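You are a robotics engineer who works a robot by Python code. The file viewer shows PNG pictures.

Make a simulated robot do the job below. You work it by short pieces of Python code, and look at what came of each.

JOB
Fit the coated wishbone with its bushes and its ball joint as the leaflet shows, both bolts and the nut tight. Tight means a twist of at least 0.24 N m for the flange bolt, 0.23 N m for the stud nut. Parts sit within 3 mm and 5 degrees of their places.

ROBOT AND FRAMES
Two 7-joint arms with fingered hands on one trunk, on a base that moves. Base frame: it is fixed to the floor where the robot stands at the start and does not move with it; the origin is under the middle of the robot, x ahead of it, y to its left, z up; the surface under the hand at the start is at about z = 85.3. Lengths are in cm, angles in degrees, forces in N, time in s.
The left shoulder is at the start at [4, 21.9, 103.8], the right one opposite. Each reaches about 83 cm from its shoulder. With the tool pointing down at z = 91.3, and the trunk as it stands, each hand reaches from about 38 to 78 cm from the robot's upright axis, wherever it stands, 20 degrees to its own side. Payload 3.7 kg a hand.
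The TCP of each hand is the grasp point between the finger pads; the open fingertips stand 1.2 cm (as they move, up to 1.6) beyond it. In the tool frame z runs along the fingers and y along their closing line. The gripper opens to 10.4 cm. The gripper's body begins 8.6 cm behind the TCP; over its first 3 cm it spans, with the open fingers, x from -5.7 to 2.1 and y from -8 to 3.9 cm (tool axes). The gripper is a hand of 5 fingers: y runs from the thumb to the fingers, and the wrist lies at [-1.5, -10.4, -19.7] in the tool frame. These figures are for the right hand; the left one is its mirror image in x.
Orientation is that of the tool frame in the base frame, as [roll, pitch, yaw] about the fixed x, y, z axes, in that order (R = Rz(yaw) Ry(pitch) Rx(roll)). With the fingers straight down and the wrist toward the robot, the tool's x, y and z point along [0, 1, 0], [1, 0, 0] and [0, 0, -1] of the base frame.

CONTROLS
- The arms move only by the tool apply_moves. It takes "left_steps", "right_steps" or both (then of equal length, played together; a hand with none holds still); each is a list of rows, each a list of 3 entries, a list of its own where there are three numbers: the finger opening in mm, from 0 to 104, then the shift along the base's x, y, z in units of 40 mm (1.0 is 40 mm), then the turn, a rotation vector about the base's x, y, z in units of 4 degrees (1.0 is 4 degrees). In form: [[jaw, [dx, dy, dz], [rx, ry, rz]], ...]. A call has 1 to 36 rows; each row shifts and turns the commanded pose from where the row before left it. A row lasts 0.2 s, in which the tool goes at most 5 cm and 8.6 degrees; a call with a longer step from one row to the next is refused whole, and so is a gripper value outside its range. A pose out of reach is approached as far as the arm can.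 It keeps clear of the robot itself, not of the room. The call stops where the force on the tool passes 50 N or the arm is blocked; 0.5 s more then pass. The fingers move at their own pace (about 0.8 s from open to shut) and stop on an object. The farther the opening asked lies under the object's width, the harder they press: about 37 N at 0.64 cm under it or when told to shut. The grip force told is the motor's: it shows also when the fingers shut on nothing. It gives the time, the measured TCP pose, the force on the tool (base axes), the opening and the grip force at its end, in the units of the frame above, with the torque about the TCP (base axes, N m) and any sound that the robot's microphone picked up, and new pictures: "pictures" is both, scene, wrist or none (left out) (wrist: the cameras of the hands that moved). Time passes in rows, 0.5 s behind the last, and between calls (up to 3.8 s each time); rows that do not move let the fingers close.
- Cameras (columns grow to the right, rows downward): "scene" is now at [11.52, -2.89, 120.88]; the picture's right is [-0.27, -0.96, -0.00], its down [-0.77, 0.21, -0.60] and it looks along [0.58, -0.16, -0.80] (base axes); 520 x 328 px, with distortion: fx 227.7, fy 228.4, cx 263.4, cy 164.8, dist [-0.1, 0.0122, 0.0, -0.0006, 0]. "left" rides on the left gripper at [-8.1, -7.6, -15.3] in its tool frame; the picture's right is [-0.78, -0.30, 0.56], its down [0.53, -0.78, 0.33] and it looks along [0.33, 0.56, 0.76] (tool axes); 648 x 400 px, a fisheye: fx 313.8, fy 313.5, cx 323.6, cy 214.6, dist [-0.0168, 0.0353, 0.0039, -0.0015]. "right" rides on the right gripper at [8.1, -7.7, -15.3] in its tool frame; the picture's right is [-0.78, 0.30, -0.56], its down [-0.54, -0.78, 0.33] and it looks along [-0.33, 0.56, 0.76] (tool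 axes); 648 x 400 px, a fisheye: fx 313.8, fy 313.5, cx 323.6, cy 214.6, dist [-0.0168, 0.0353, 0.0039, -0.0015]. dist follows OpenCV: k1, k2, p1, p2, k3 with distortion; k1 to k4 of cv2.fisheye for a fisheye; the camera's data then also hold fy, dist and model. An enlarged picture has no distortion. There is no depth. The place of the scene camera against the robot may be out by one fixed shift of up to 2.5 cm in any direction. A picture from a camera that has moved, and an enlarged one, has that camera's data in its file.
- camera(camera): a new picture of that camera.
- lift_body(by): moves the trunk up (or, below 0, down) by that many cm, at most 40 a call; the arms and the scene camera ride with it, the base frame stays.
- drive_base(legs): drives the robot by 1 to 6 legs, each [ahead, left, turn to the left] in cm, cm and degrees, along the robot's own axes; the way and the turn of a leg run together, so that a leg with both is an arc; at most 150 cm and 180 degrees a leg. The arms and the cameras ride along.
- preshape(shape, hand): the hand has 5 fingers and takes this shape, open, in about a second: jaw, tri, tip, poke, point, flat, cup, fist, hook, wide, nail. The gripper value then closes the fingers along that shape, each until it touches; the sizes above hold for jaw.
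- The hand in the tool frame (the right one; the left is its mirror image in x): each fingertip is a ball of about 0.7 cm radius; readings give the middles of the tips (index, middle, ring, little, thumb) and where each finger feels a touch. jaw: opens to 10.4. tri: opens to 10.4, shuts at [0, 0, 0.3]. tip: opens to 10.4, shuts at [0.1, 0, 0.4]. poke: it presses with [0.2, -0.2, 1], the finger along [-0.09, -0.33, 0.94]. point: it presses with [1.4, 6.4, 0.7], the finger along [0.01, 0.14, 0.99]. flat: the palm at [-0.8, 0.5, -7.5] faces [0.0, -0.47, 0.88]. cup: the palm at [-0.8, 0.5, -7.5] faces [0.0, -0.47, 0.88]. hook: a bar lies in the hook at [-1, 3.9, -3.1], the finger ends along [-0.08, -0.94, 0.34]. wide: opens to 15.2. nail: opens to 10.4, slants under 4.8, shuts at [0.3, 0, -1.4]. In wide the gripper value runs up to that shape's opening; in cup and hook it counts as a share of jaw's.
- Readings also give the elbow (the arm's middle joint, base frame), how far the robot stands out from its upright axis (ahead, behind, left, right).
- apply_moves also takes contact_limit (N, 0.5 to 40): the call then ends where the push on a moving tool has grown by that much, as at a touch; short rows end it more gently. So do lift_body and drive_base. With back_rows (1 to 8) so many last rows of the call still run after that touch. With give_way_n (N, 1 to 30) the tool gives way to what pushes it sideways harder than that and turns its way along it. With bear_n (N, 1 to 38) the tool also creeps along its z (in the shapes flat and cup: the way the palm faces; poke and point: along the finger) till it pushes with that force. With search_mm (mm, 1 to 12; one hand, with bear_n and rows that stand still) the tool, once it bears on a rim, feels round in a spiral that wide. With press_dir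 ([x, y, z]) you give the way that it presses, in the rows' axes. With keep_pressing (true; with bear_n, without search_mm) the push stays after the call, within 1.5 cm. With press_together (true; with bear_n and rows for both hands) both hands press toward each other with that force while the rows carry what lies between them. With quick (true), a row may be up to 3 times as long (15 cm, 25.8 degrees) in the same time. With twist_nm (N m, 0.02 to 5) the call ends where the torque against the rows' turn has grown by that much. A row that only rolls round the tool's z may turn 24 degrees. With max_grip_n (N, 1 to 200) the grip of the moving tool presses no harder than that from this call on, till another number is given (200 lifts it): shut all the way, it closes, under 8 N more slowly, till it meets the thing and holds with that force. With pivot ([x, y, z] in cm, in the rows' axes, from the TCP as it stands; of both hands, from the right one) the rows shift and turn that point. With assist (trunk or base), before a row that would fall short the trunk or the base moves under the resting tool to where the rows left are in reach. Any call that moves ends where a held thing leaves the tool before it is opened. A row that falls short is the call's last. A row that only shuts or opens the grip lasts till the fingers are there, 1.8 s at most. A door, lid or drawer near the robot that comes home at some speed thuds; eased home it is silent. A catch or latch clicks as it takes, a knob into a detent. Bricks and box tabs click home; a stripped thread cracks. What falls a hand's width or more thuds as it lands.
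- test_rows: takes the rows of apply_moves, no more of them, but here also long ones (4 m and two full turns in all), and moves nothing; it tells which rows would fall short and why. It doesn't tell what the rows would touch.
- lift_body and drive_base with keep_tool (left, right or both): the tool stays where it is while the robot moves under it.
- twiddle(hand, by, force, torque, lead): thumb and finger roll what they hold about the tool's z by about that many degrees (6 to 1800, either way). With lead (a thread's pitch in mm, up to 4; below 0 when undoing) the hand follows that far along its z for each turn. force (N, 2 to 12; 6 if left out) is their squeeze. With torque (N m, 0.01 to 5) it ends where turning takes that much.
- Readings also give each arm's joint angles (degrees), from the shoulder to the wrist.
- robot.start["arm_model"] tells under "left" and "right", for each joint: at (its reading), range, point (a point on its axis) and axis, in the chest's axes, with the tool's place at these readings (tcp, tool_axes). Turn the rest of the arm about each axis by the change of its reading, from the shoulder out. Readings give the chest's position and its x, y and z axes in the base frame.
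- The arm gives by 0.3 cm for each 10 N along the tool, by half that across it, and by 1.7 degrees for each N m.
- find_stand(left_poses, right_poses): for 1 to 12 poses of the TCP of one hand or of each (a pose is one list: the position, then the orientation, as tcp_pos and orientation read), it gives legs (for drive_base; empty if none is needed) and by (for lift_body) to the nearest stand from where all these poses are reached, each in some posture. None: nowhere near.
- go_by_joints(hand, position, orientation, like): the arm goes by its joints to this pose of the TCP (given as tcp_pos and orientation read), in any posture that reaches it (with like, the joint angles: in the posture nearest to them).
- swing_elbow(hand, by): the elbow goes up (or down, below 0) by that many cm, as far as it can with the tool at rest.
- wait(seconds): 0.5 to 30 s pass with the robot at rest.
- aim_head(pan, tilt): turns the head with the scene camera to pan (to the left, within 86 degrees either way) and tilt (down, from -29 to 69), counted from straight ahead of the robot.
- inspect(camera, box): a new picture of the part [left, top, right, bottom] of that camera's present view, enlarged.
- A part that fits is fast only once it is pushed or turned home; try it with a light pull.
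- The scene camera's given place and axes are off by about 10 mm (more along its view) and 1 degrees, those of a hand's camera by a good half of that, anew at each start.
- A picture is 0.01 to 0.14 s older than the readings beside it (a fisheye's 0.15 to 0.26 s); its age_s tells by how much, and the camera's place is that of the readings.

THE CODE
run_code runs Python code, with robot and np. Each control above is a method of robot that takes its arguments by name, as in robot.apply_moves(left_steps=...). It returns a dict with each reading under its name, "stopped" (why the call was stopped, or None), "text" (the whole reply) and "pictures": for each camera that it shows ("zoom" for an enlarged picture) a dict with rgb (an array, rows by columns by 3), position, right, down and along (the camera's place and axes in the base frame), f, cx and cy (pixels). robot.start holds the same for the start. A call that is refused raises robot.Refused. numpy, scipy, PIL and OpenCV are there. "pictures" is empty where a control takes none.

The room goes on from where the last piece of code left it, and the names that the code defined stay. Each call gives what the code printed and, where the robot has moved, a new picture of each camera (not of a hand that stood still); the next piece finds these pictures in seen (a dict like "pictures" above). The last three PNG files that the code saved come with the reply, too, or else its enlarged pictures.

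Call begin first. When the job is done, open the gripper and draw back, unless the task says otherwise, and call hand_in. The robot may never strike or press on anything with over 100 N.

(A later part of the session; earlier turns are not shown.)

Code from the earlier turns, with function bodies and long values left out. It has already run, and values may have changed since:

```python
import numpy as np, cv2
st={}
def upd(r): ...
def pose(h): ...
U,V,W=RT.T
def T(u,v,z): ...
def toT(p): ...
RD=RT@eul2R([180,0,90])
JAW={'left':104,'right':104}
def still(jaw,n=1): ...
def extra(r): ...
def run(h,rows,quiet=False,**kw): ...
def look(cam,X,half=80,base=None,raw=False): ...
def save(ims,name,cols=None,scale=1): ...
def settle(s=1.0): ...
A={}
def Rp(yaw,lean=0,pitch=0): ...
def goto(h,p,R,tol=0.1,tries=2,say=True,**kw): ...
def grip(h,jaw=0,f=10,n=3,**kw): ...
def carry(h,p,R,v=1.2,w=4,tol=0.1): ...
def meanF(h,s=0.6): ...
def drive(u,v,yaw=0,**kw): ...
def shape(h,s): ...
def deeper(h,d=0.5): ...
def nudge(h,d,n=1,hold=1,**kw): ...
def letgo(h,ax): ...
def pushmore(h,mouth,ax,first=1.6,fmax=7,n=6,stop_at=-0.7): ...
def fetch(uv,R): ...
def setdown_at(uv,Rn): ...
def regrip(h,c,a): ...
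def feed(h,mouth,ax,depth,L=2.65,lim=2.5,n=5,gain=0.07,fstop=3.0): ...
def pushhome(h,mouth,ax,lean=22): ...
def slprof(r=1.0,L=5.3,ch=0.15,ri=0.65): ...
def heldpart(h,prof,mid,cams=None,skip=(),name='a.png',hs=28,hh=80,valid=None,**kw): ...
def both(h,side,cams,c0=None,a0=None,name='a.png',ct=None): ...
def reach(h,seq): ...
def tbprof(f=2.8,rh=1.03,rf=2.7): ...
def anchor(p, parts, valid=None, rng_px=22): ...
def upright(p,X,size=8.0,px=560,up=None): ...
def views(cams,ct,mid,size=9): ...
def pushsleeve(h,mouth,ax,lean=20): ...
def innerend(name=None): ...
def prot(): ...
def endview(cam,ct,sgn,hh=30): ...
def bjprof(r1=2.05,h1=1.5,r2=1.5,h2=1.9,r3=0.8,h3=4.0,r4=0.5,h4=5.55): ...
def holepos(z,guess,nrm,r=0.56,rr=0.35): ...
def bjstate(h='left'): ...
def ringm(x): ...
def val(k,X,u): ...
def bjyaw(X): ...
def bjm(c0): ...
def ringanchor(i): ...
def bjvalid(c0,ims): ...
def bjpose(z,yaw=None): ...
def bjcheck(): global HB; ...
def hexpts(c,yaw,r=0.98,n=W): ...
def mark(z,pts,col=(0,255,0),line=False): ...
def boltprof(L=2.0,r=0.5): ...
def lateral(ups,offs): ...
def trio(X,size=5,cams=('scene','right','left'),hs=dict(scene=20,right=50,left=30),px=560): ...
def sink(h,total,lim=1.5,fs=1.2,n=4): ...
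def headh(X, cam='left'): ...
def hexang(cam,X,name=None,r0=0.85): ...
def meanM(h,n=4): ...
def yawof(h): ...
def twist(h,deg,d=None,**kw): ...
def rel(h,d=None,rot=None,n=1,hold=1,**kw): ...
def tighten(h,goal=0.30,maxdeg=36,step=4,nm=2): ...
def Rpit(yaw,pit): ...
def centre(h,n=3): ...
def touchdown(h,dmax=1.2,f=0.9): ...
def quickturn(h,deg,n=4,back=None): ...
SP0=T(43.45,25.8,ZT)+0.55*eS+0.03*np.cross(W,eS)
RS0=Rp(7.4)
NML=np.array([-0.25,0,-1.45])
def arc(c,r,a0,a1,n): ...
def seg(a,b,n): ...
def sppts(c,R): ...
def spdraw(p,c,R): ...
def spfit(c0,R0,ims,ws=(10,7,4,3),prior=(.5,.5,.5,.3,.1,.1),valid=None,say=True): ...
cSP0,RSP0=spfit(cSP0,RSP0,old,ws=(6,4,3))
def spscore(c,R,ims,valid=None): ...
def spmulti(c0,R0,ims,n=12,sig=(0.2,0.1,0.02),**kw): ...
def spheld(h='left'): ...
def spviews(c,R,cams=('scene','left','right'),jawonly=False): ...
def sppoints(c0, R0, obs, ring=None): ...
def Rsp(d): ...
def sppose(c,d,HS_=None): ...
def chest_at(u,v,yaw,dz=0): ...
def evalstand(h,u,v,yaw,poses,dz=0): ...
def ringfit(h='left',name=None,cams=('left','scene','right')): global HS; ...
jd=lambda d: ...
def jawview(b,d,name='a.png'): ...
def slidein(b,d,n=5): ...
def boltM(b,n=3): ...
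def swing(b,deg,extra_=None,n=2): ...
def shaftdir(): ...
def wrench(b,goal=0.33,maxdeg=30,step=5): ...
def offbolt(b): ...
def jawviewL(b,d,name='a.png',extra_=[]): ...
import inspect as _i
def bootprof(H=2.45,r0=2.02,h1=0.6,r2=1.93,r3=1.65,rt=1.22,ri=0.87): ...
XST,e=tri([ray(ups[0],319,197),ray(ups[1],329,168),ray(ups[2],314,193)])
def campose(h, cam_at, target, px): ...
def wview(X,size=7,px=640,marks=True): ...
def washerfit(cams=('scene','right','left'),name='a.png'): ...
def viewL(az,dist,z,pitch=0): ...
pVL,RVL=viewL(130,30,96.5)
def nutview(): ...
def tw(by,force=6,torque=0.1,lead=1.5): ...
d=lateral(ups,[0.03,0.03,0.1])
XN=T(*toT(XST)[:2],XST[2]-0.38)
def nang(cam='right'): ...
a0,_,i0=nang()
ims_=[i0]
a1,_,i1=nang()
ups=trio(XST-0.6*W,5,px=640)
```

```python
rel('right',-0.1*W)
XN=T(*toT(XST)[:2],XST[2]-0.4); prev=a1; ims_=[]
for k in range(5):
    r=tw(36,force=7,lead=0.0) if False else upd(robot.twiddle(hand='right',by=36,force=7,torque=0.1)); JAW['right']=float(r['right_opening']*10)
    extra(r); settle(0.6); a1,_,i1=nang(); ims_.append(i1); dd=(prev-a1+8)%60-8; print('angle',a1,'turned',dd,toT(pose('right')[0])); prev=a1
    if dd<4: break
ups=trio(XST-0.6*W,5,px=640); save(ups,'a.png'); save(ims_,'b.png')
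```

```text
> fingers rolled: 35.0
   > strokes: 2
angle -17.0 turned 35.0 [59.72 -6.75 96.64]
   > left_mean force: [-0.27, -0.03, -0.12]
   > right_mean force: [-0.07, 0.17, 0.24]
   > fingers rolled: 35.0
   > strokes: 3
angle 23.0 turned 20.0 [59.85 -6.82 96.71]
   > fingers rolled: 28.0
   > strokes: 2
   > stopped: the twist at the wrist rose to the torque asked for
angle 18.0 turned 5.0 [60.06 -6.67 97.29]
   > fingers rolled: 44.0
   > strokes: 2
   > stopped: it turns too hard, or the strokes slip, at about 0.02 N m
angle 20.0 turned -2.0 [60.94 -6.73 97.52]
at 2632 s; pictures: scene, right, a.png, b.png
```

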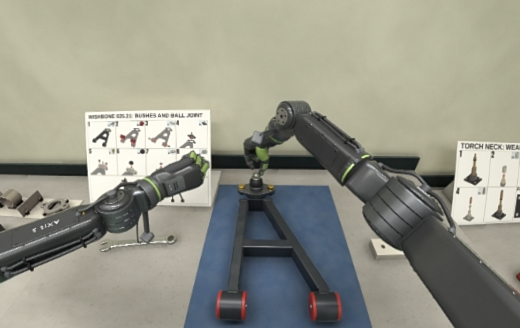

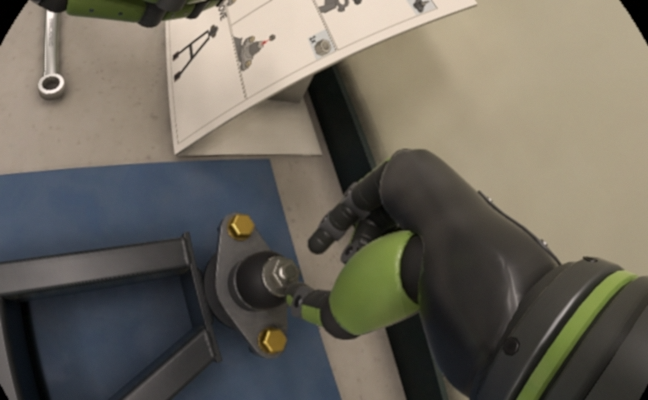

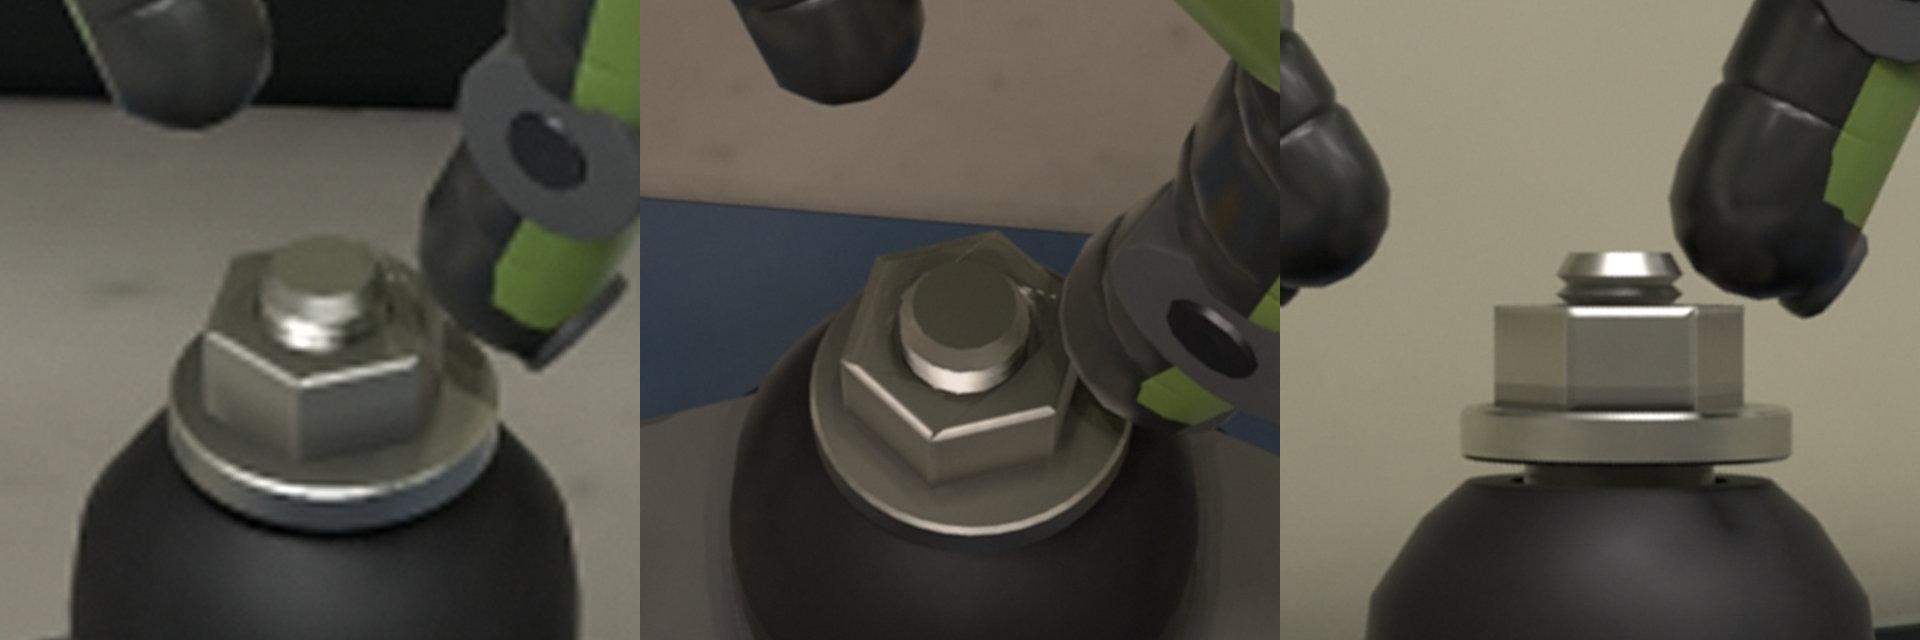

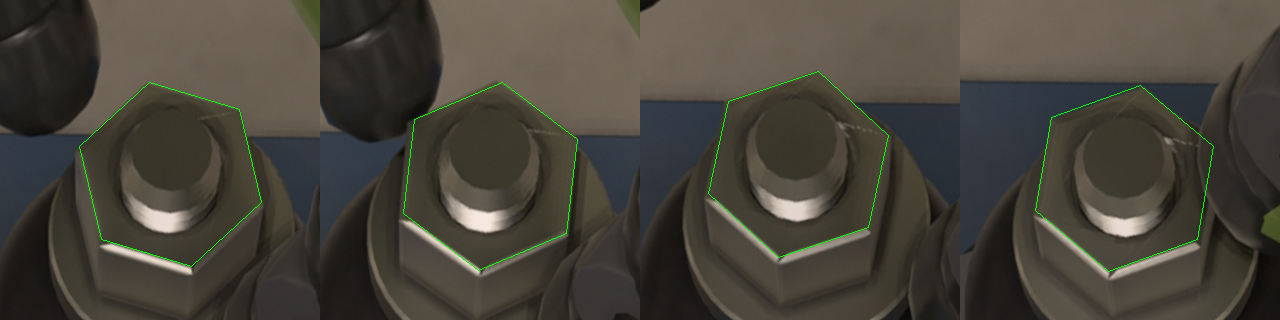

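```python
A['nut_finger']=ups
rel('right',4*W,n=5)
goto('right',T(52,-26,104),Rp(25),tries=0); goto('right',T(38,-46,104),RD,tries=0)
seq=[(T(46,12,108),RVL),(T(42,8,108),Rp(-45,45)),(T(38,6,104),RD)]
ok=reach('left',seq); print(ok); assert ok
for p_,R_ in seq: goto('left',p_,R_,tries=0)
drive(-14,10); upd(robot.aim_head(pan=20,tilt=42))
shape('left','nail'); run('left',still(28,4),quiet=True); print(st['left_fingertips'])
goto('left',T(38,29,95),Rp(7)); settle(0.7)
ims=[look('scene',T(43.3,25.5,85.6),50),look('left',T(43.8,22,85.6),130)]
save([spdraw(i,cSP0,RSP0) for i in ims],'a.png')
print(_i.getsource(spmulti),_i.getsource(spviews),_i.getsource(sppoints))
```

```text
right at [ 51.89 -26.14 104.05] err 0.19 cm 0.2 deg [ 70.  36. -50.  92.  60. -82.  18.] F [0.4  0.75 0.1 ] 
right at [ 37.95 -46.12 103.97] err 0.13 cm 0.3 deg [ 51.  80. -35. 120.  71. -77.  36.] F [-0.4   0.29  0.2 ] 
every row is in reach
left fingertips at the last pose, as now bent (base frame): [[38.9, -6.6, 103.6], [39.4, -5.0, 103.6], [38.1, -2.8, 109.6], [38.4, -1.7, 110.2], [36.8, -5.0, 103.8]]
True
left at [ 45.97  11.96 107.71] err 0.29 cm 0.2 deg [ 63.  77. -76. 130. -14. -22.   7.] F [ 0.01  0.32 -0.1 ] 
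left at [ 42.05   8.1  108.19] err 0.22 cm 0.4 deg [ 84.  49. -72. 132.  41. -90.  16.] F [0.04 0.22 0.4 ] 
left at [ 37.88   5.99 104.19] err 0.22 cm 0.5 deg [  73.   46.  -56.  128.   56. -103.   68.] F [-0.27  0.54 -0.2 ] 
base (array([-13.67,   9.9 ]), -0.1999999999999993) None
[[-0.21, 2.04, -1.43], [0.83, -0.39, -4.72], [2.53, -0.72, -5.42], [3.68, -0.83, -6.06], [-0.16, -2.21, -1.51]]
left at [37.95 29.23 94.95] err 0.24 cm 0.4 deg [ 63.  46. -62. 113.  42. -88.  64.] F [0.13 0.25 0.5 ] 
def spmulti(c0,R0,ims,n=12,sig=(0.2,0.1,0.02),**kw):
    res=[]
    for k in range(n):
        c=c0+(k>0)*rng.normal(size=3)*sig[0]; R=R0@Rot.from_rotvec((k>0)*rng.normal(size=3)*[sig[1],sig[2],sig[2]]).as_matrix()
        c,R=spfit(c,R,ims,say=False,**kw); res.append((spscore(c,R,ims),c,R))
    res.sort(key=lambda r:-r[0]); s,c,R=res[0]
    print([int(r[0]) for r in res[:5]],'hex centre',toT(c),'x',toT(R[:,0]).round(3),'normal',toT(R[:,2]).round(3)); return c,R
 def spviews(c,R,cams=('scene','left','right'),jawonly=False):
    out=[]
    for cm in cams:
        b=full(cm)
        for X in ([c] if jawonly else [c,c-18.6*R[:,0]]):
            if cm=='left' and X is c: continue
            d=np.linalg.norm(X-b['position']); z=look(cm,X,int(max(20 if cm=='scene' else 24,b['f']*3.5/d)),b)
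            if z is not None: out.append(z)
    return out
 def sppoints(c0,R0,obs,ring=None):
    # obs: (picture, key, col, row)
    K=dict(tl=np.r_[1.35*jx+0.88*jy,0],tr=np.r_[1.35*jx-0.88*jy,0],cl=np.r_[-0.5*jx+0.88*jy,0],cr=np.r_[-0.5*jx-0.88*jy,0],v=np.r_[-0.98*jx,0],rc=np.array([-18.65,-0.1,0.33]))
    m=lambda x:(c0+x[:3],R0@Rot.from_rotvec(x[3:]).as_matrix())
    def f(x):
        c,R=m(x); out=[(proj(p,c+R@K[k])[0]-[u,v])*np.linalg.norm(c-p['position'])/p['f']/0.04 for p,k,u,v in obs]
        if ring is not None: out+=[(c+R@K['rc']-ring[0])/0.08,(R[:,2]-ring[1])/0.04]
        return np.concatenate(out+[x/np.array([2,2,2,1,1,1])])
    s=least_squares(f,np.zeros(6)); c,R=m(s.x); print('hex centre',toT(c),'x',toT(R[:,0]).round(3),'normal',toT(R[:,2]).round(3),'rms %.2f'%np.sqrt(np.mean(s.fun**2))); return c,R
at 2656 s; pictures: scene, right, left, a.png
```

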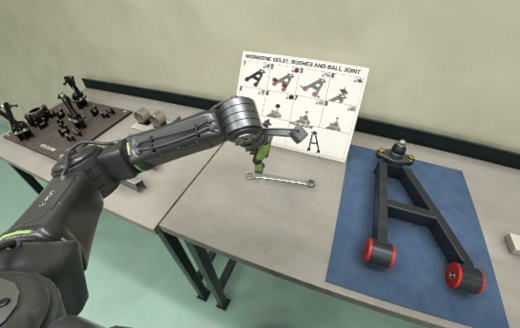

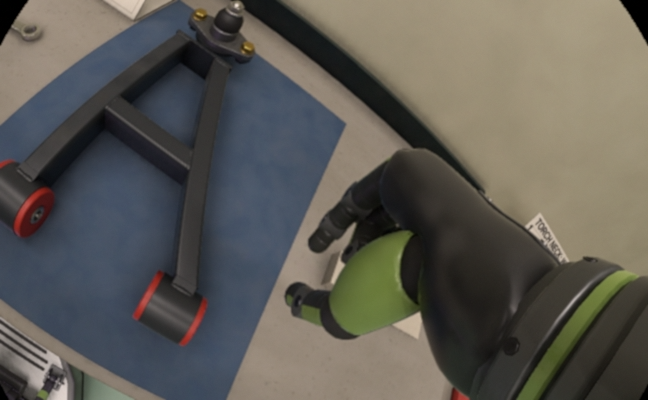

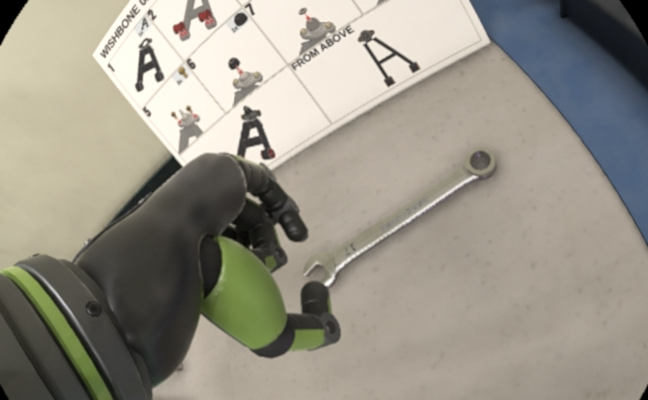

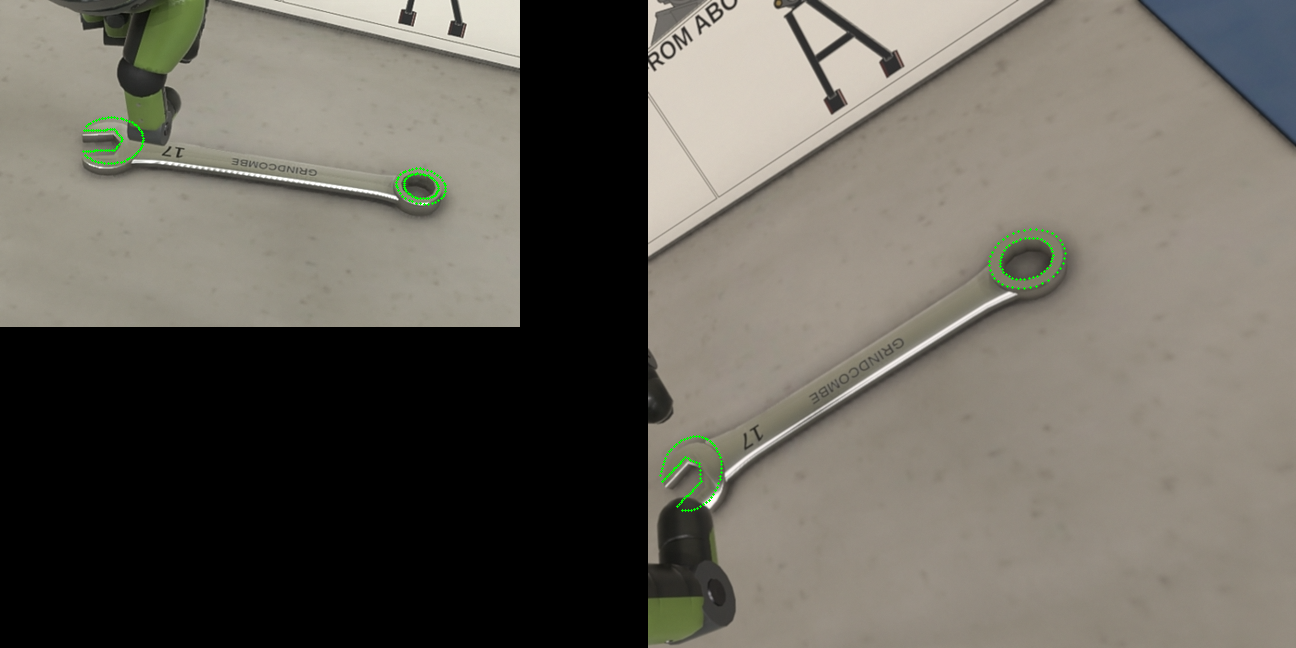

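```python
pg=cSP0-RS0@np.array([8.31,0.02,0]); pg[2]=84.35; print(toT(pg),toT(SP0-RS0@NML))
goto('left',pg+3*W,RS0,v=1.5); goto('left',pg+0.6*W,RS0,v=0.6,tol=0.07)
touchdown('left',0.9,f=1.5); settle(0.5)
ups=trio(T(43.3,26.3,85.5),7,cams=('scene','left'),px=640); save(ups,'b.png')
r=run('left',still(28,2),quiet=True,bear_n=3); print(toT(pose('left')[0]),toT(r['left_ft_force']),r.get('left_touch'))
r=run('left',still(0,3),quiet=True,max_grip_n=6,bear_n=3); extra(r)
F,r=meanF('left'); print(toT(F),st['left_opening'],st['left_grip_force'],r.get('left_touch'),st['left_fingertips'][0],st['left_fingertips'][4])
grip('left',0,14,3)
rel('left',1.2*W,n=4); F,r=meanF('left',1.5); print(toT(F),st['left_opening'],st['left_grip_force'],r.get('left_touch'),st['left_fingertips'][0],st['left_fingertips'][4])
c,R=spheld(); ims=[look('scene',c-8*R[:,0],50),look('left',c-12*R[:,0],120)]
save([spdraw(i,c,R) for i in ims],'a.png')
```

```text
[43.13 26.56 84.35] [43.32 26.59 83.6 ]
left at [43.06 26.79 87.46] err 0.26 cm 0.3 deg [ 60.  37. -67.  96.  34. -78.  62.] F [ 0.18 -0.26 -0.3 ] 
left at [43.08 26.6  84.82] err 0.14 cm 0.2 deg [ 57.  36. -68.  95.  32. -75.  63.] F [0.35 0.21 0.5 ] 
touch: TCP [43.05 26.69 84.4 ] [-0.23 -0.38  1.82] [[-0.63, 1.65, -0.77], None, None, None, None]
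[43.05 26.69 84.4 ] [ 0.36 -0.83  2.4 ] [[-0.61, 1.67, -0.74], None, None, None, None]
   > left_mean force: [0.13, 0.89, 3.5]
   > left_touch: [[-0.36, 1.04, -1.21], -, -, -, [-0.24, -0.97, -1.36]]
   > right_mean force: [-0.11, 0.11, 0.04]
   > left joints allow a turn about the tool's z of: [120.0, -120.0]
[-0.58  0.32  3.68] 1.28 5.9 [[-0.36, 1.0, -1.25], None, None, None, [-0.37, -0.91, -1.23]] [-0.34, 1.29, -1.38] [-0.3, -1.54, -1.61]
left t 2670.9 T [43.08 26.72 84.43] F [-0.18  0.26  4.6 ] M [-0.04  0.04  0.01] open 1.12 grip 13.8 z [ 0.  0. -1.] y [0.99 0.13 0.  ] stop None
   > left_mean force: [0.08, 0.7, 4.29]
   > left_touch: [[-0.34, 0.8, -1.14], -, -, -, [-0.3, -1.05, -1.19]]
   > right_mean force: [0.1, -0.14, -0.21]
   > left joints allow a turn about the tool's z of: [120.0, -120.0]
   tips [-0.29, 1.23, -1.37] [-0.34, -1.39, -1.5]
[-0.26  0.12 -1.27] 1.05 5.5 [[-0.33, 0.78, -1.24], None, None, None, [-0.27, -0.93, -0.87]] [-0.38, 1.2, -1.31] [-0.26, -1.47, -1.44]
at 2674 s; pictures: scene, left, b.png, a.png
```

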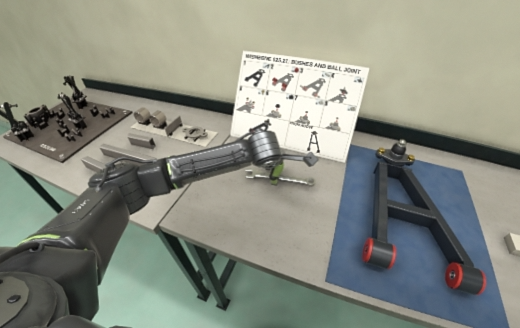

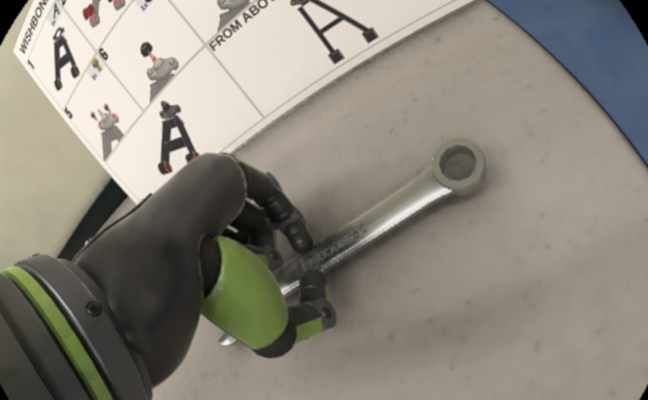

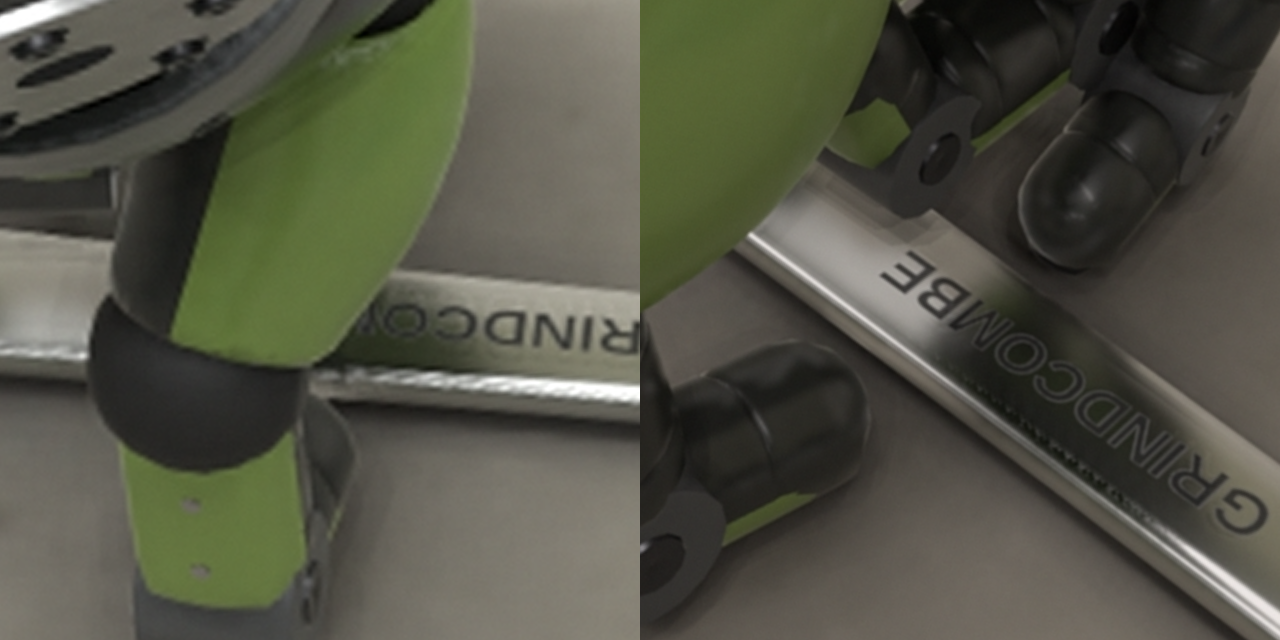

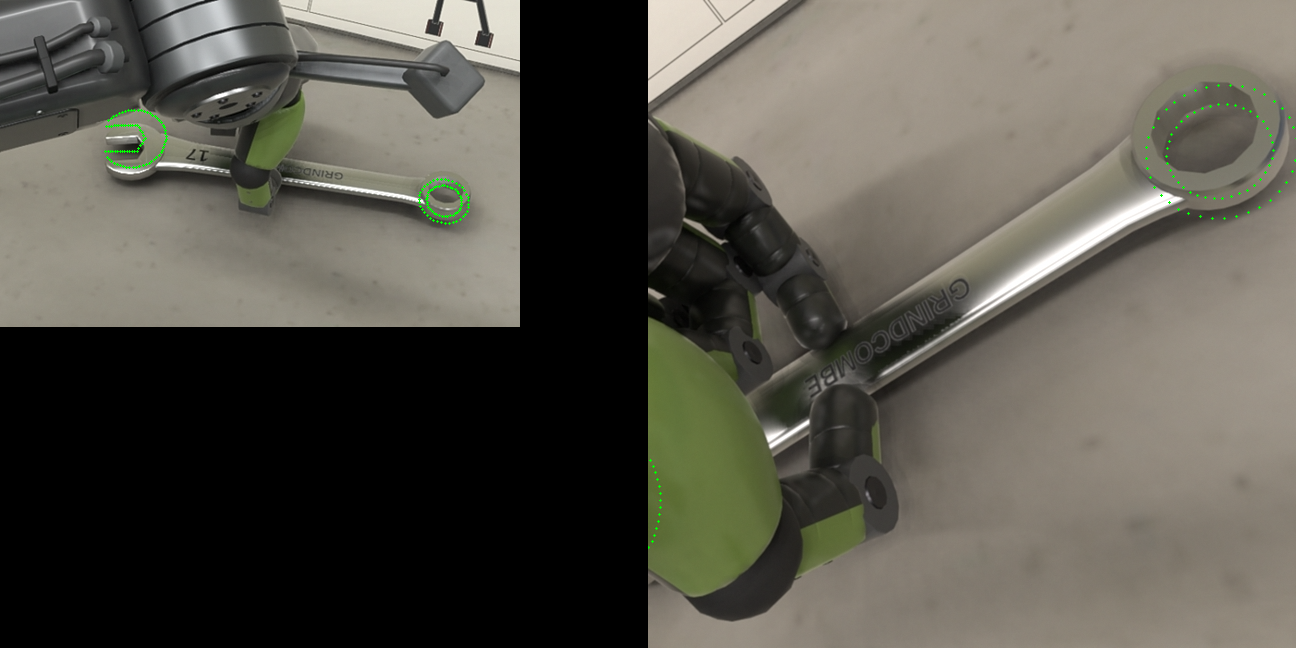

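```python
def spv(): return robot.inspect(camera='left',box=[270,120,510,320])['pictures']['zoom']
v=[spv()]
for j in range(3):
    r=run('left',still(0,3),quiet=True,max_grip_n=14)
    for k in range(2):
        rel('left',1.0*U,n=3,hold=0); rel('left',-1.0*U,n=3,hold=0)
    r=settle(3); print(st['time_s'],st['left_opening'],st['left_grip_force'],toT(r['left_mean force']),r.get('left_touch'),st['left_fingertips'][0],st['left_fingertips'][4])
    v.append(spv())
save(v,'a.png',cols=2)
```

```text
2681.3 1.05 5.9 [ 0.19  0.   -1.29] [[-0.29, 0.65, -1.1], None, None, None, [-0.32, -0.99, -0.91]] [-0.38, 1.2, -1.31] [-0.26, -1.47, -1.44]
2688.8 0.98 4.5 [-0.01  0.02 -1.24] [[-0.33, 0.86, -0.97], None, None, None, [-0.28, -0.98, -0.89]] [-0.29, 1.2, -1.29] [-0.28, -1.56, -1.49]
2696.4 1.05 5.0 [ 0.12 -0.05 -1.35] [[-0.17, 0.69, -0.99], None, None, None, [-0.3, -1.01, -0.94]] [-0.29, 1.2, -1.29] [-0.28, -1.56, -1.49]
at 2696 s; pictures: scene, a.png
```

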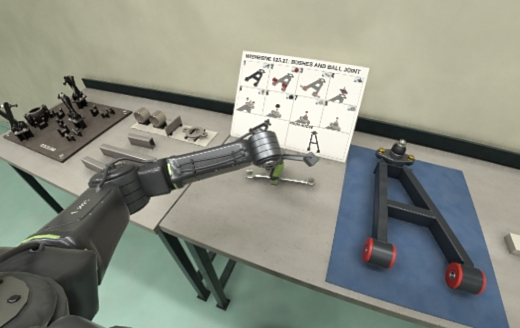

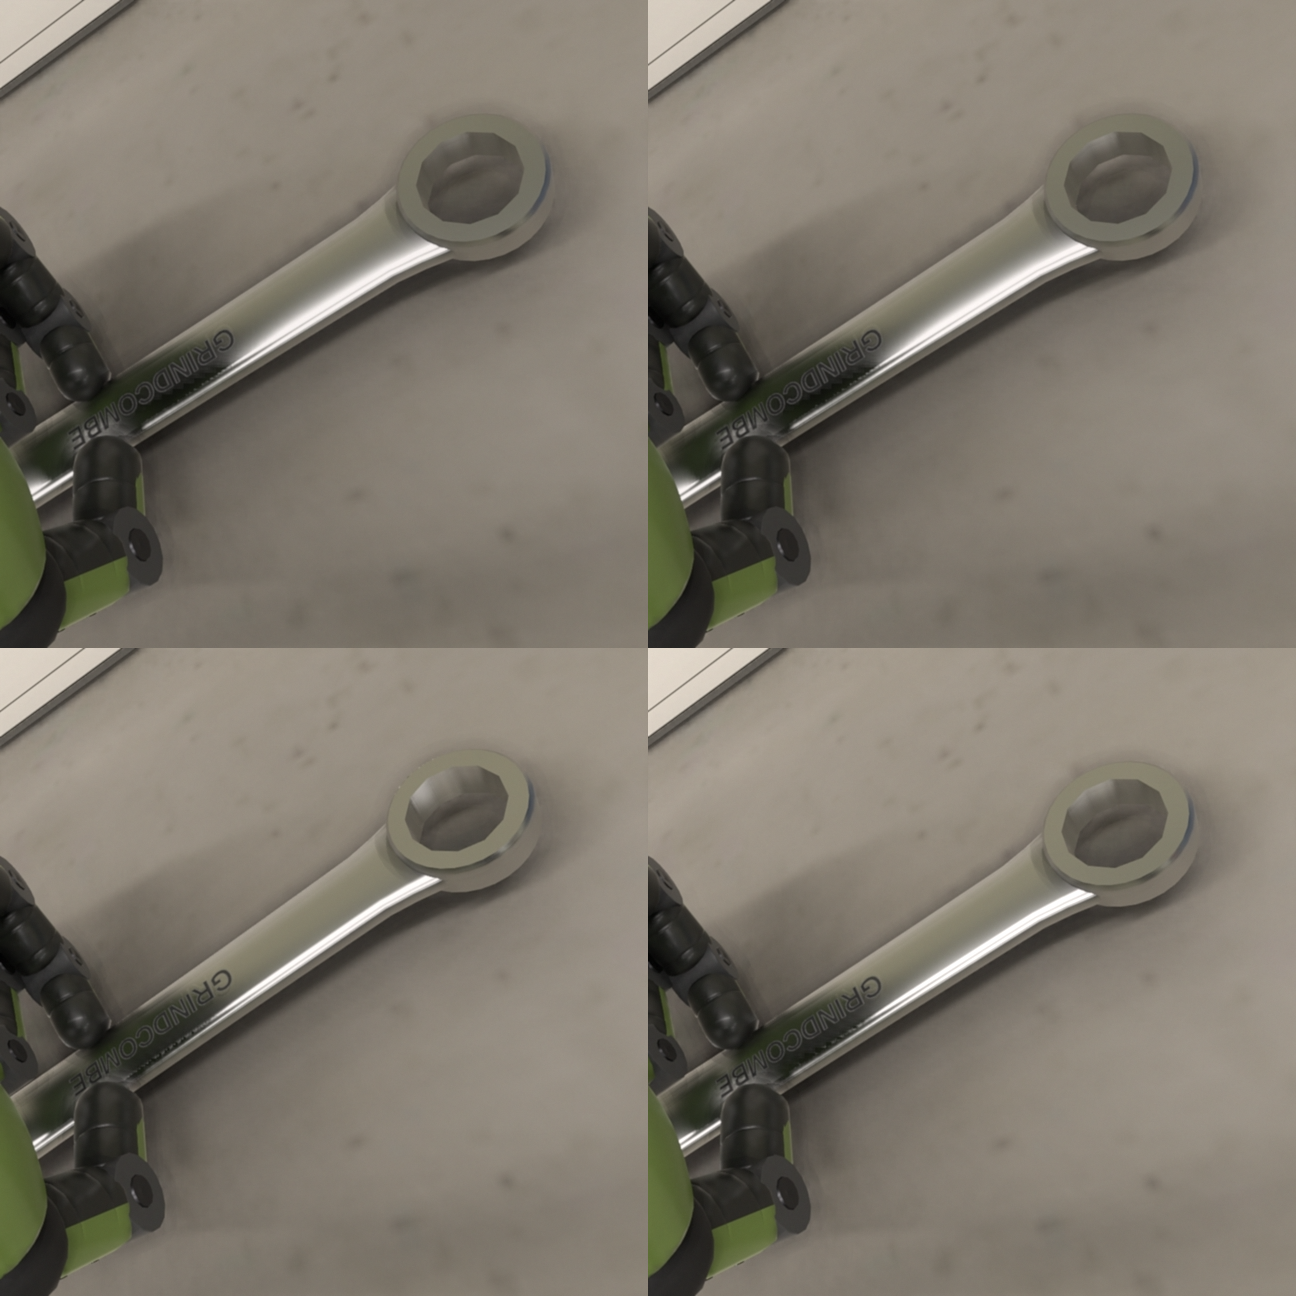

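```python
for f_ in (9,12):
    r=run('left',still(0,4),quiet=True,max_grip_n=f_); r=settle(1.5); print(f_,st['left_opening'],st['left_grip_force'],toT(r['left_mean force']),r.get('left_touch'),st['left_fingertips'][0],st['left_fingertips'][4])
print(r['text'])
```

```text
9 1.05 5.1 [-0.01  0.1  -1.18] [[-0.16, 0.72, -1.03], None, None, None, [-0.35, -1.03, -0.85]] [-0.29, 1.2, -1.29] [-0.28, -1.56, -1.49]
12 1.05 5.0 [-0.05 -0.09 -1.45] [[-0.27, 0.72, -0.97], None, None, None, [-0.28, -0.99, -0.95]] [-0.29, 1.2, -1.29] [-0.28, -1.56, -1.49]
time_s: 2701.5
left_tcp_pos: [48.88, 12.78, 85.53]
left_orientation: [180.0, -0.1, 80.2]
left_ft_force: [-0.4, -1.1, -1.1]
left_mean force: [-0.07, -0.07, -1.45]
left_ft_torque: [-0.01, 0.03, 0.02]
left_opening: 1.05
left_grip_force: 5.0
left_shape: nail
left_fingertips: [[-0.29, 1.2, -1.29], [0.85, -0.31, -5.33], [2.5, -0.62, -5.98], [3.73, -0.64, -6.57], [-0.28, -1.56, -1.49]]
left_touch: [[-0.27, 0.72, -0.97], -, -, -, [-0.28, -0.99, -0.95]]
left_joint angles: [57.1, 36.4, -66.8, 95.1, 31.8, -75.7, 62.5]
left_elbow: [26.78, 42.94, 104.03]
right_tcp_pos: [21.58, -34.21, 104.03]
right_orientation: [180.0, -0.1, 73.1]
right_ft_force: [-0.4, 0.1, -0.7]
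right_mean force: [0.23, 0.31, -0.33]
right_ft_torque: [0.01, 0.0, 0.02]
right_opening: 2.5
right_grip_force: 0.0
right_shape: tip
right_fingertips: [[-0.04, 1.85, 0.4], [-0.8, -0.29, -4.74], [-2.53, -0.73, -5.48], [-3.61, -0.83, -6.21], [0.0, -1.91, 0.24]]
right_joint angles: [50.1, 79.2, -33.4, 119.9, 70.5, -78.2, 36.2]
right_elbow: [-15.94, -40.5, 114.31]
trunk travel left (down, up): [-41.4, 5.7]
robot x, y, heading: [-10.18, 13.45, -17.2]
stands out: [62.5, 33.4, 46.8, 60.1]
chest position: [-10.12, 13.19, 117.69]
chest axes: [[0.9564, -0.2919, -0.002], [0.2919, 0.9564, 0.0009], [0.0017, -0.0015, 1.0]]
head pan, tilt: [20.0, 42.1]
at 2702 s; pictures: scene
```

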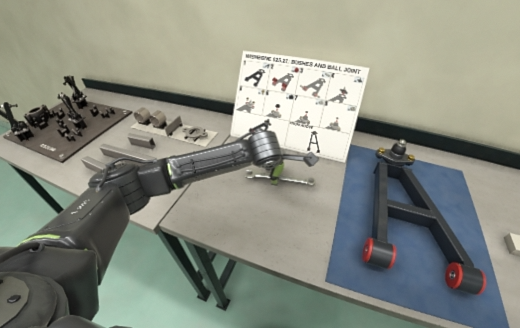

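```python
r=nudge('left',-1.4*W,n=14,hold=0,contact_limit=2.2,quiet=True); F,r=meanF('left'); print(toT(pose('left')[0]),toT(F))
if F@W<0.3: rel('left',-0.15*W); F,r=meanF('left'); print(toT(pose('left')[0]),toT(F))
r=run('left',still(16,2)+still(22,1)+still(28,2),quiet=True); F,r=meanF('left'); print(toT(F),r.get('left_touch'))
rel('left',0.5*W,n=2); settle(0.6)
ims=[look('scene',cSP0-8*RSP0[:,0],50),look('left',cSP0-12*RSP0[:,0],120)]
save([spdraw(i,cSP0,RSP0) for i in ims],'b.png')
touchdown('left',0.8,f=1.5)
r=run('left',still(28,2),quiet=True,bear_n=3)
r=run('left',still(0,3),quiet=True,max_grip_n=6,bear_n=3)
def gs():
    F,r=meanF('left',1.0); print(toT(pose('left')[0]),toT(F),st['left_opening'],st['left_grip_force'],r.get('left_touch'),st['left_fingertips'][0],st['left_fingertips'][4])
gs(); rel('left',1.1*W,n=2); gs(); v=[spv()]
for f_ in (9,12,14):
    run('left',still(0,3),quiet=True,max_grip_n=f_); gs(); v.append(spv())
save(v,'a.png',cols=2)
```

```text
[43.01 26.72 84.46] [-0.38  0.27 -0.14]
[42.96 26.62 84.52] [-0.37 -0.33  2.15]
[ 0.15 -0.33  0.04] None
touch: TCP [43.01 26.71 84.29] [0.51 0.1  1.51] [[-0.67, 1.67, -0.68], None, None, None, None]
[43.01 26.71 84.31] [-0.28  0.64  3.83] 1.23 5.9 [[-0.36, 0.99, -1.24], None, None, None, [-0.32, -0.99, -1.33]] [-0.36, 1.25, -1.4] [-0.36, -1.5, -1.4]
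[43.04 26.63 85.27] [ 0.1   0.27 -1.23] 1.12 4.9 [[-0.31, 0.79, -1.07], None, None, None, [-0.34, -0.98, -0.98]] [-0.43, 1.28, -1.3] [-0.36, -1.5, -1.4]
[43.04 26.62 85.28] [ 0.01 -0.03 -1.17] 0.87 9.1 [[-0.23, 0.56, -1.07], None, None, None, [-0.14, -1.07, -0.62]] [-0.42, 1.03, -1.39] [-0.26, -1.61, -1.23]
[43.05 26.63 85.28] [-0.02 -0.08 -1.38] 0.86 12.1 [[-0.32, 0.62, -1.18], None, None, None, [-0.06, -1.11, -0.61]] [-0.24, 0.94, -1.44] [-0.34, -1.44, -1.38]
[43.04 26.62 85.28] [ 0.18  0.44 -1.51] 0.84 13.8 [[-0.44, 0.59, -1.17], None, None, None, [-0.43, -1.02, -0.64]] [-0.46, 1.01, -1.42] [-0.3, -1.48, -1.42]
at 2725 s; pictures: scene, b.png, a.png
```

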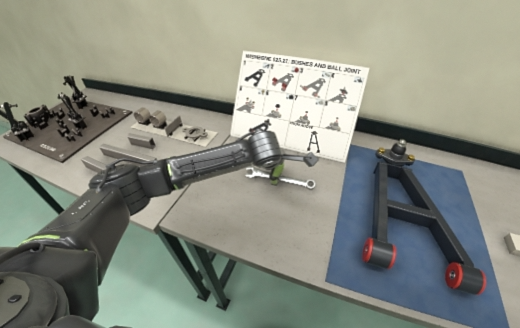

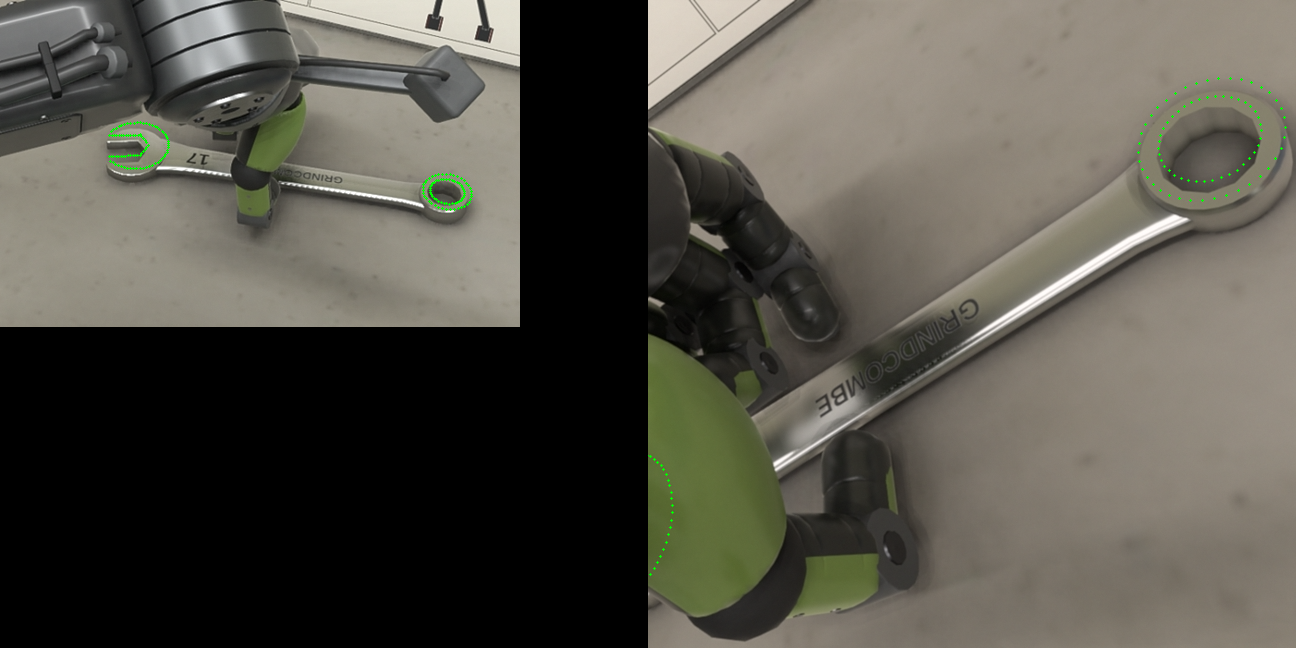

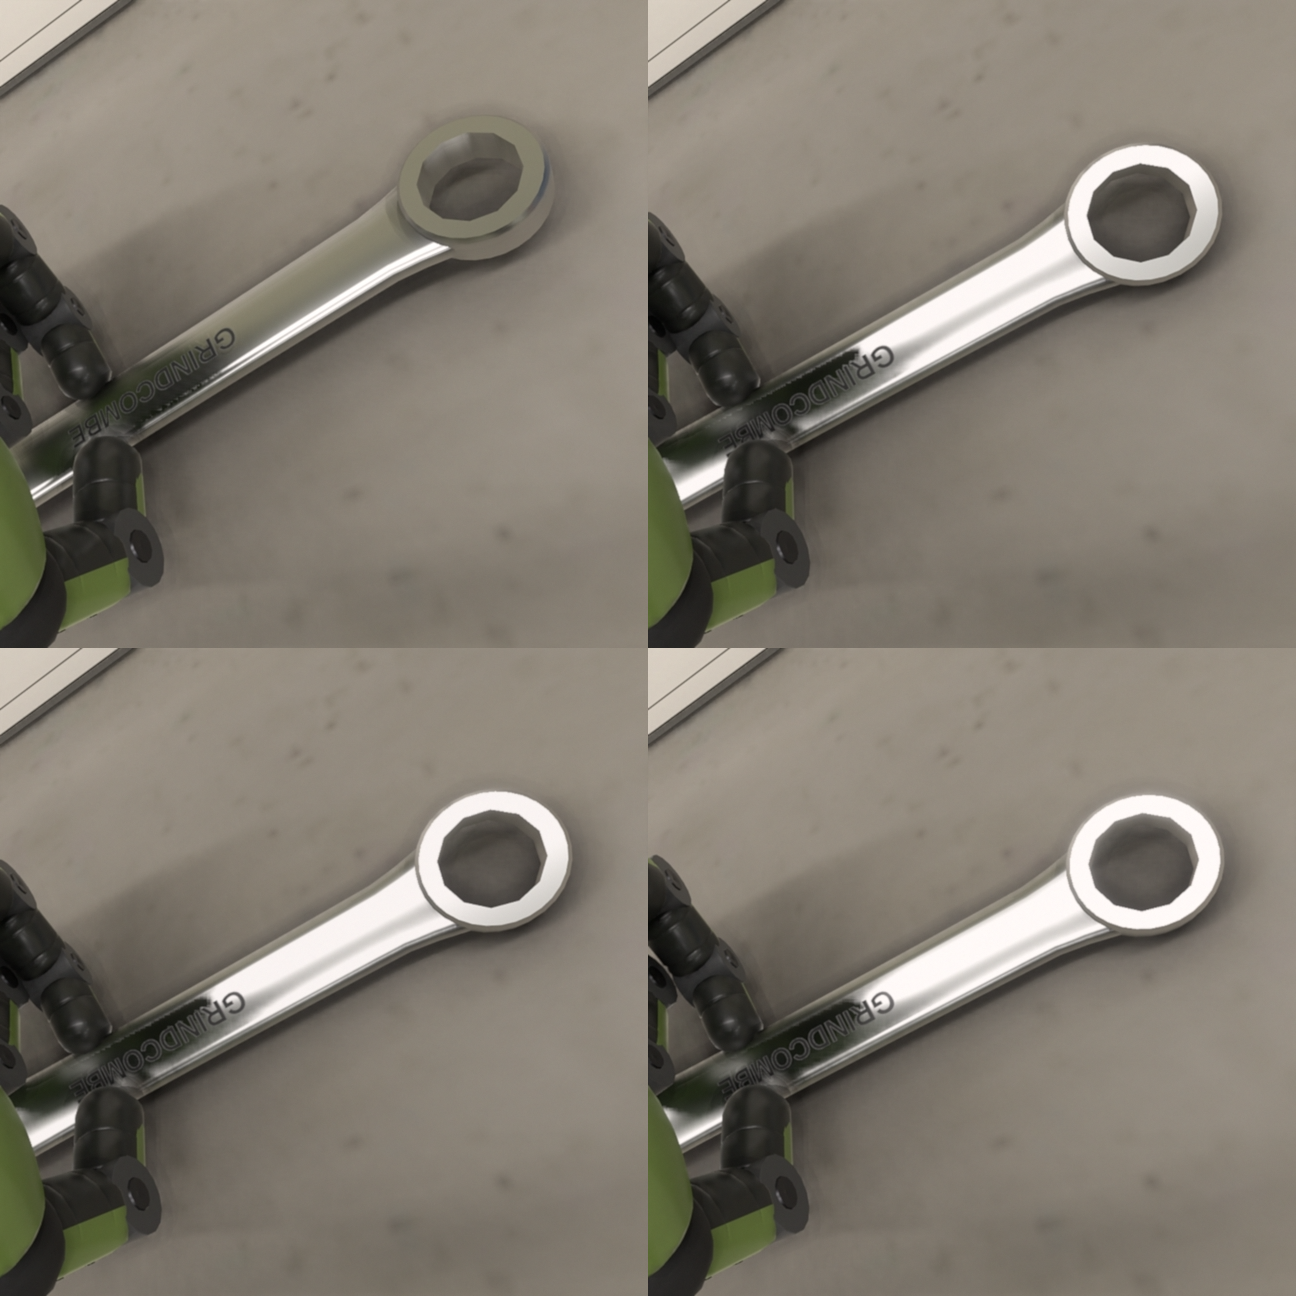

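```python
v=[spv()]
for j in range(2):
    for k in range(2):
        rel('left',1.0*U,n=3,hold=0); rel('left',-1.0*U,n=3,hold=0)
    settle(3); gs()
v.append(spv()); save(v,'b.png')
assert st['left_grip_force']>12 and st['left_opening']>0.7
p_,R_=sppose(cSP0+3*W,97); carry('left',p_,R_,v=0.8,w=3); settle(0.8)
rc,rn=ringfit(name='a.png',cams=('left','scene'))
print(st['left_opening'],st['left_grip_force'])
```

```text
[43.14 26.84 85.45] [ 0.15  0.02 -1.33] 0.79 13.6 [[-0.3, 0.75, -1.25], None, None, None, [-0.01, -0.94, -0.59]] [-0.32, 1.13, -1.33] [-0.3, -1.48, -1.42]
[43.17 26.53 85.3 ] [ 0.04  0.11 -1.1 ] 0.86 14.3 [[-0.26, 0.78, -1.21], None, None, None, [-0.12, -0.87, -0.64]] [-0.29, 1.27, -1.32] [-0.17, -1.45, -1.52]
left at [43.14 26.6  87.59] err 0.17 cm 0.3 deg [ 63.  31. -62.  83.  49. -85.  53.] F [ 0.54 -0.05 -0.3 ] 
   scores [np.float32(10.09), np.float32(8.15), np.float32(7.98), np.float32(7.36), np.float32(6.88), np.float32(6.14)] best [-0.26 -0.04 -0.03  0.01 -0.06]
ring in tool [-10.25  -0.79  -1.09] [ 0.   -0.21 -0.98] expected [-10.18  -0.55  -1.19] [-0.02 -0.27 -0.96] normal [0.06 0.03 1.  ]
0.86 13.8
at 2744 s; pictures: scene, left, b.png, a.png
```

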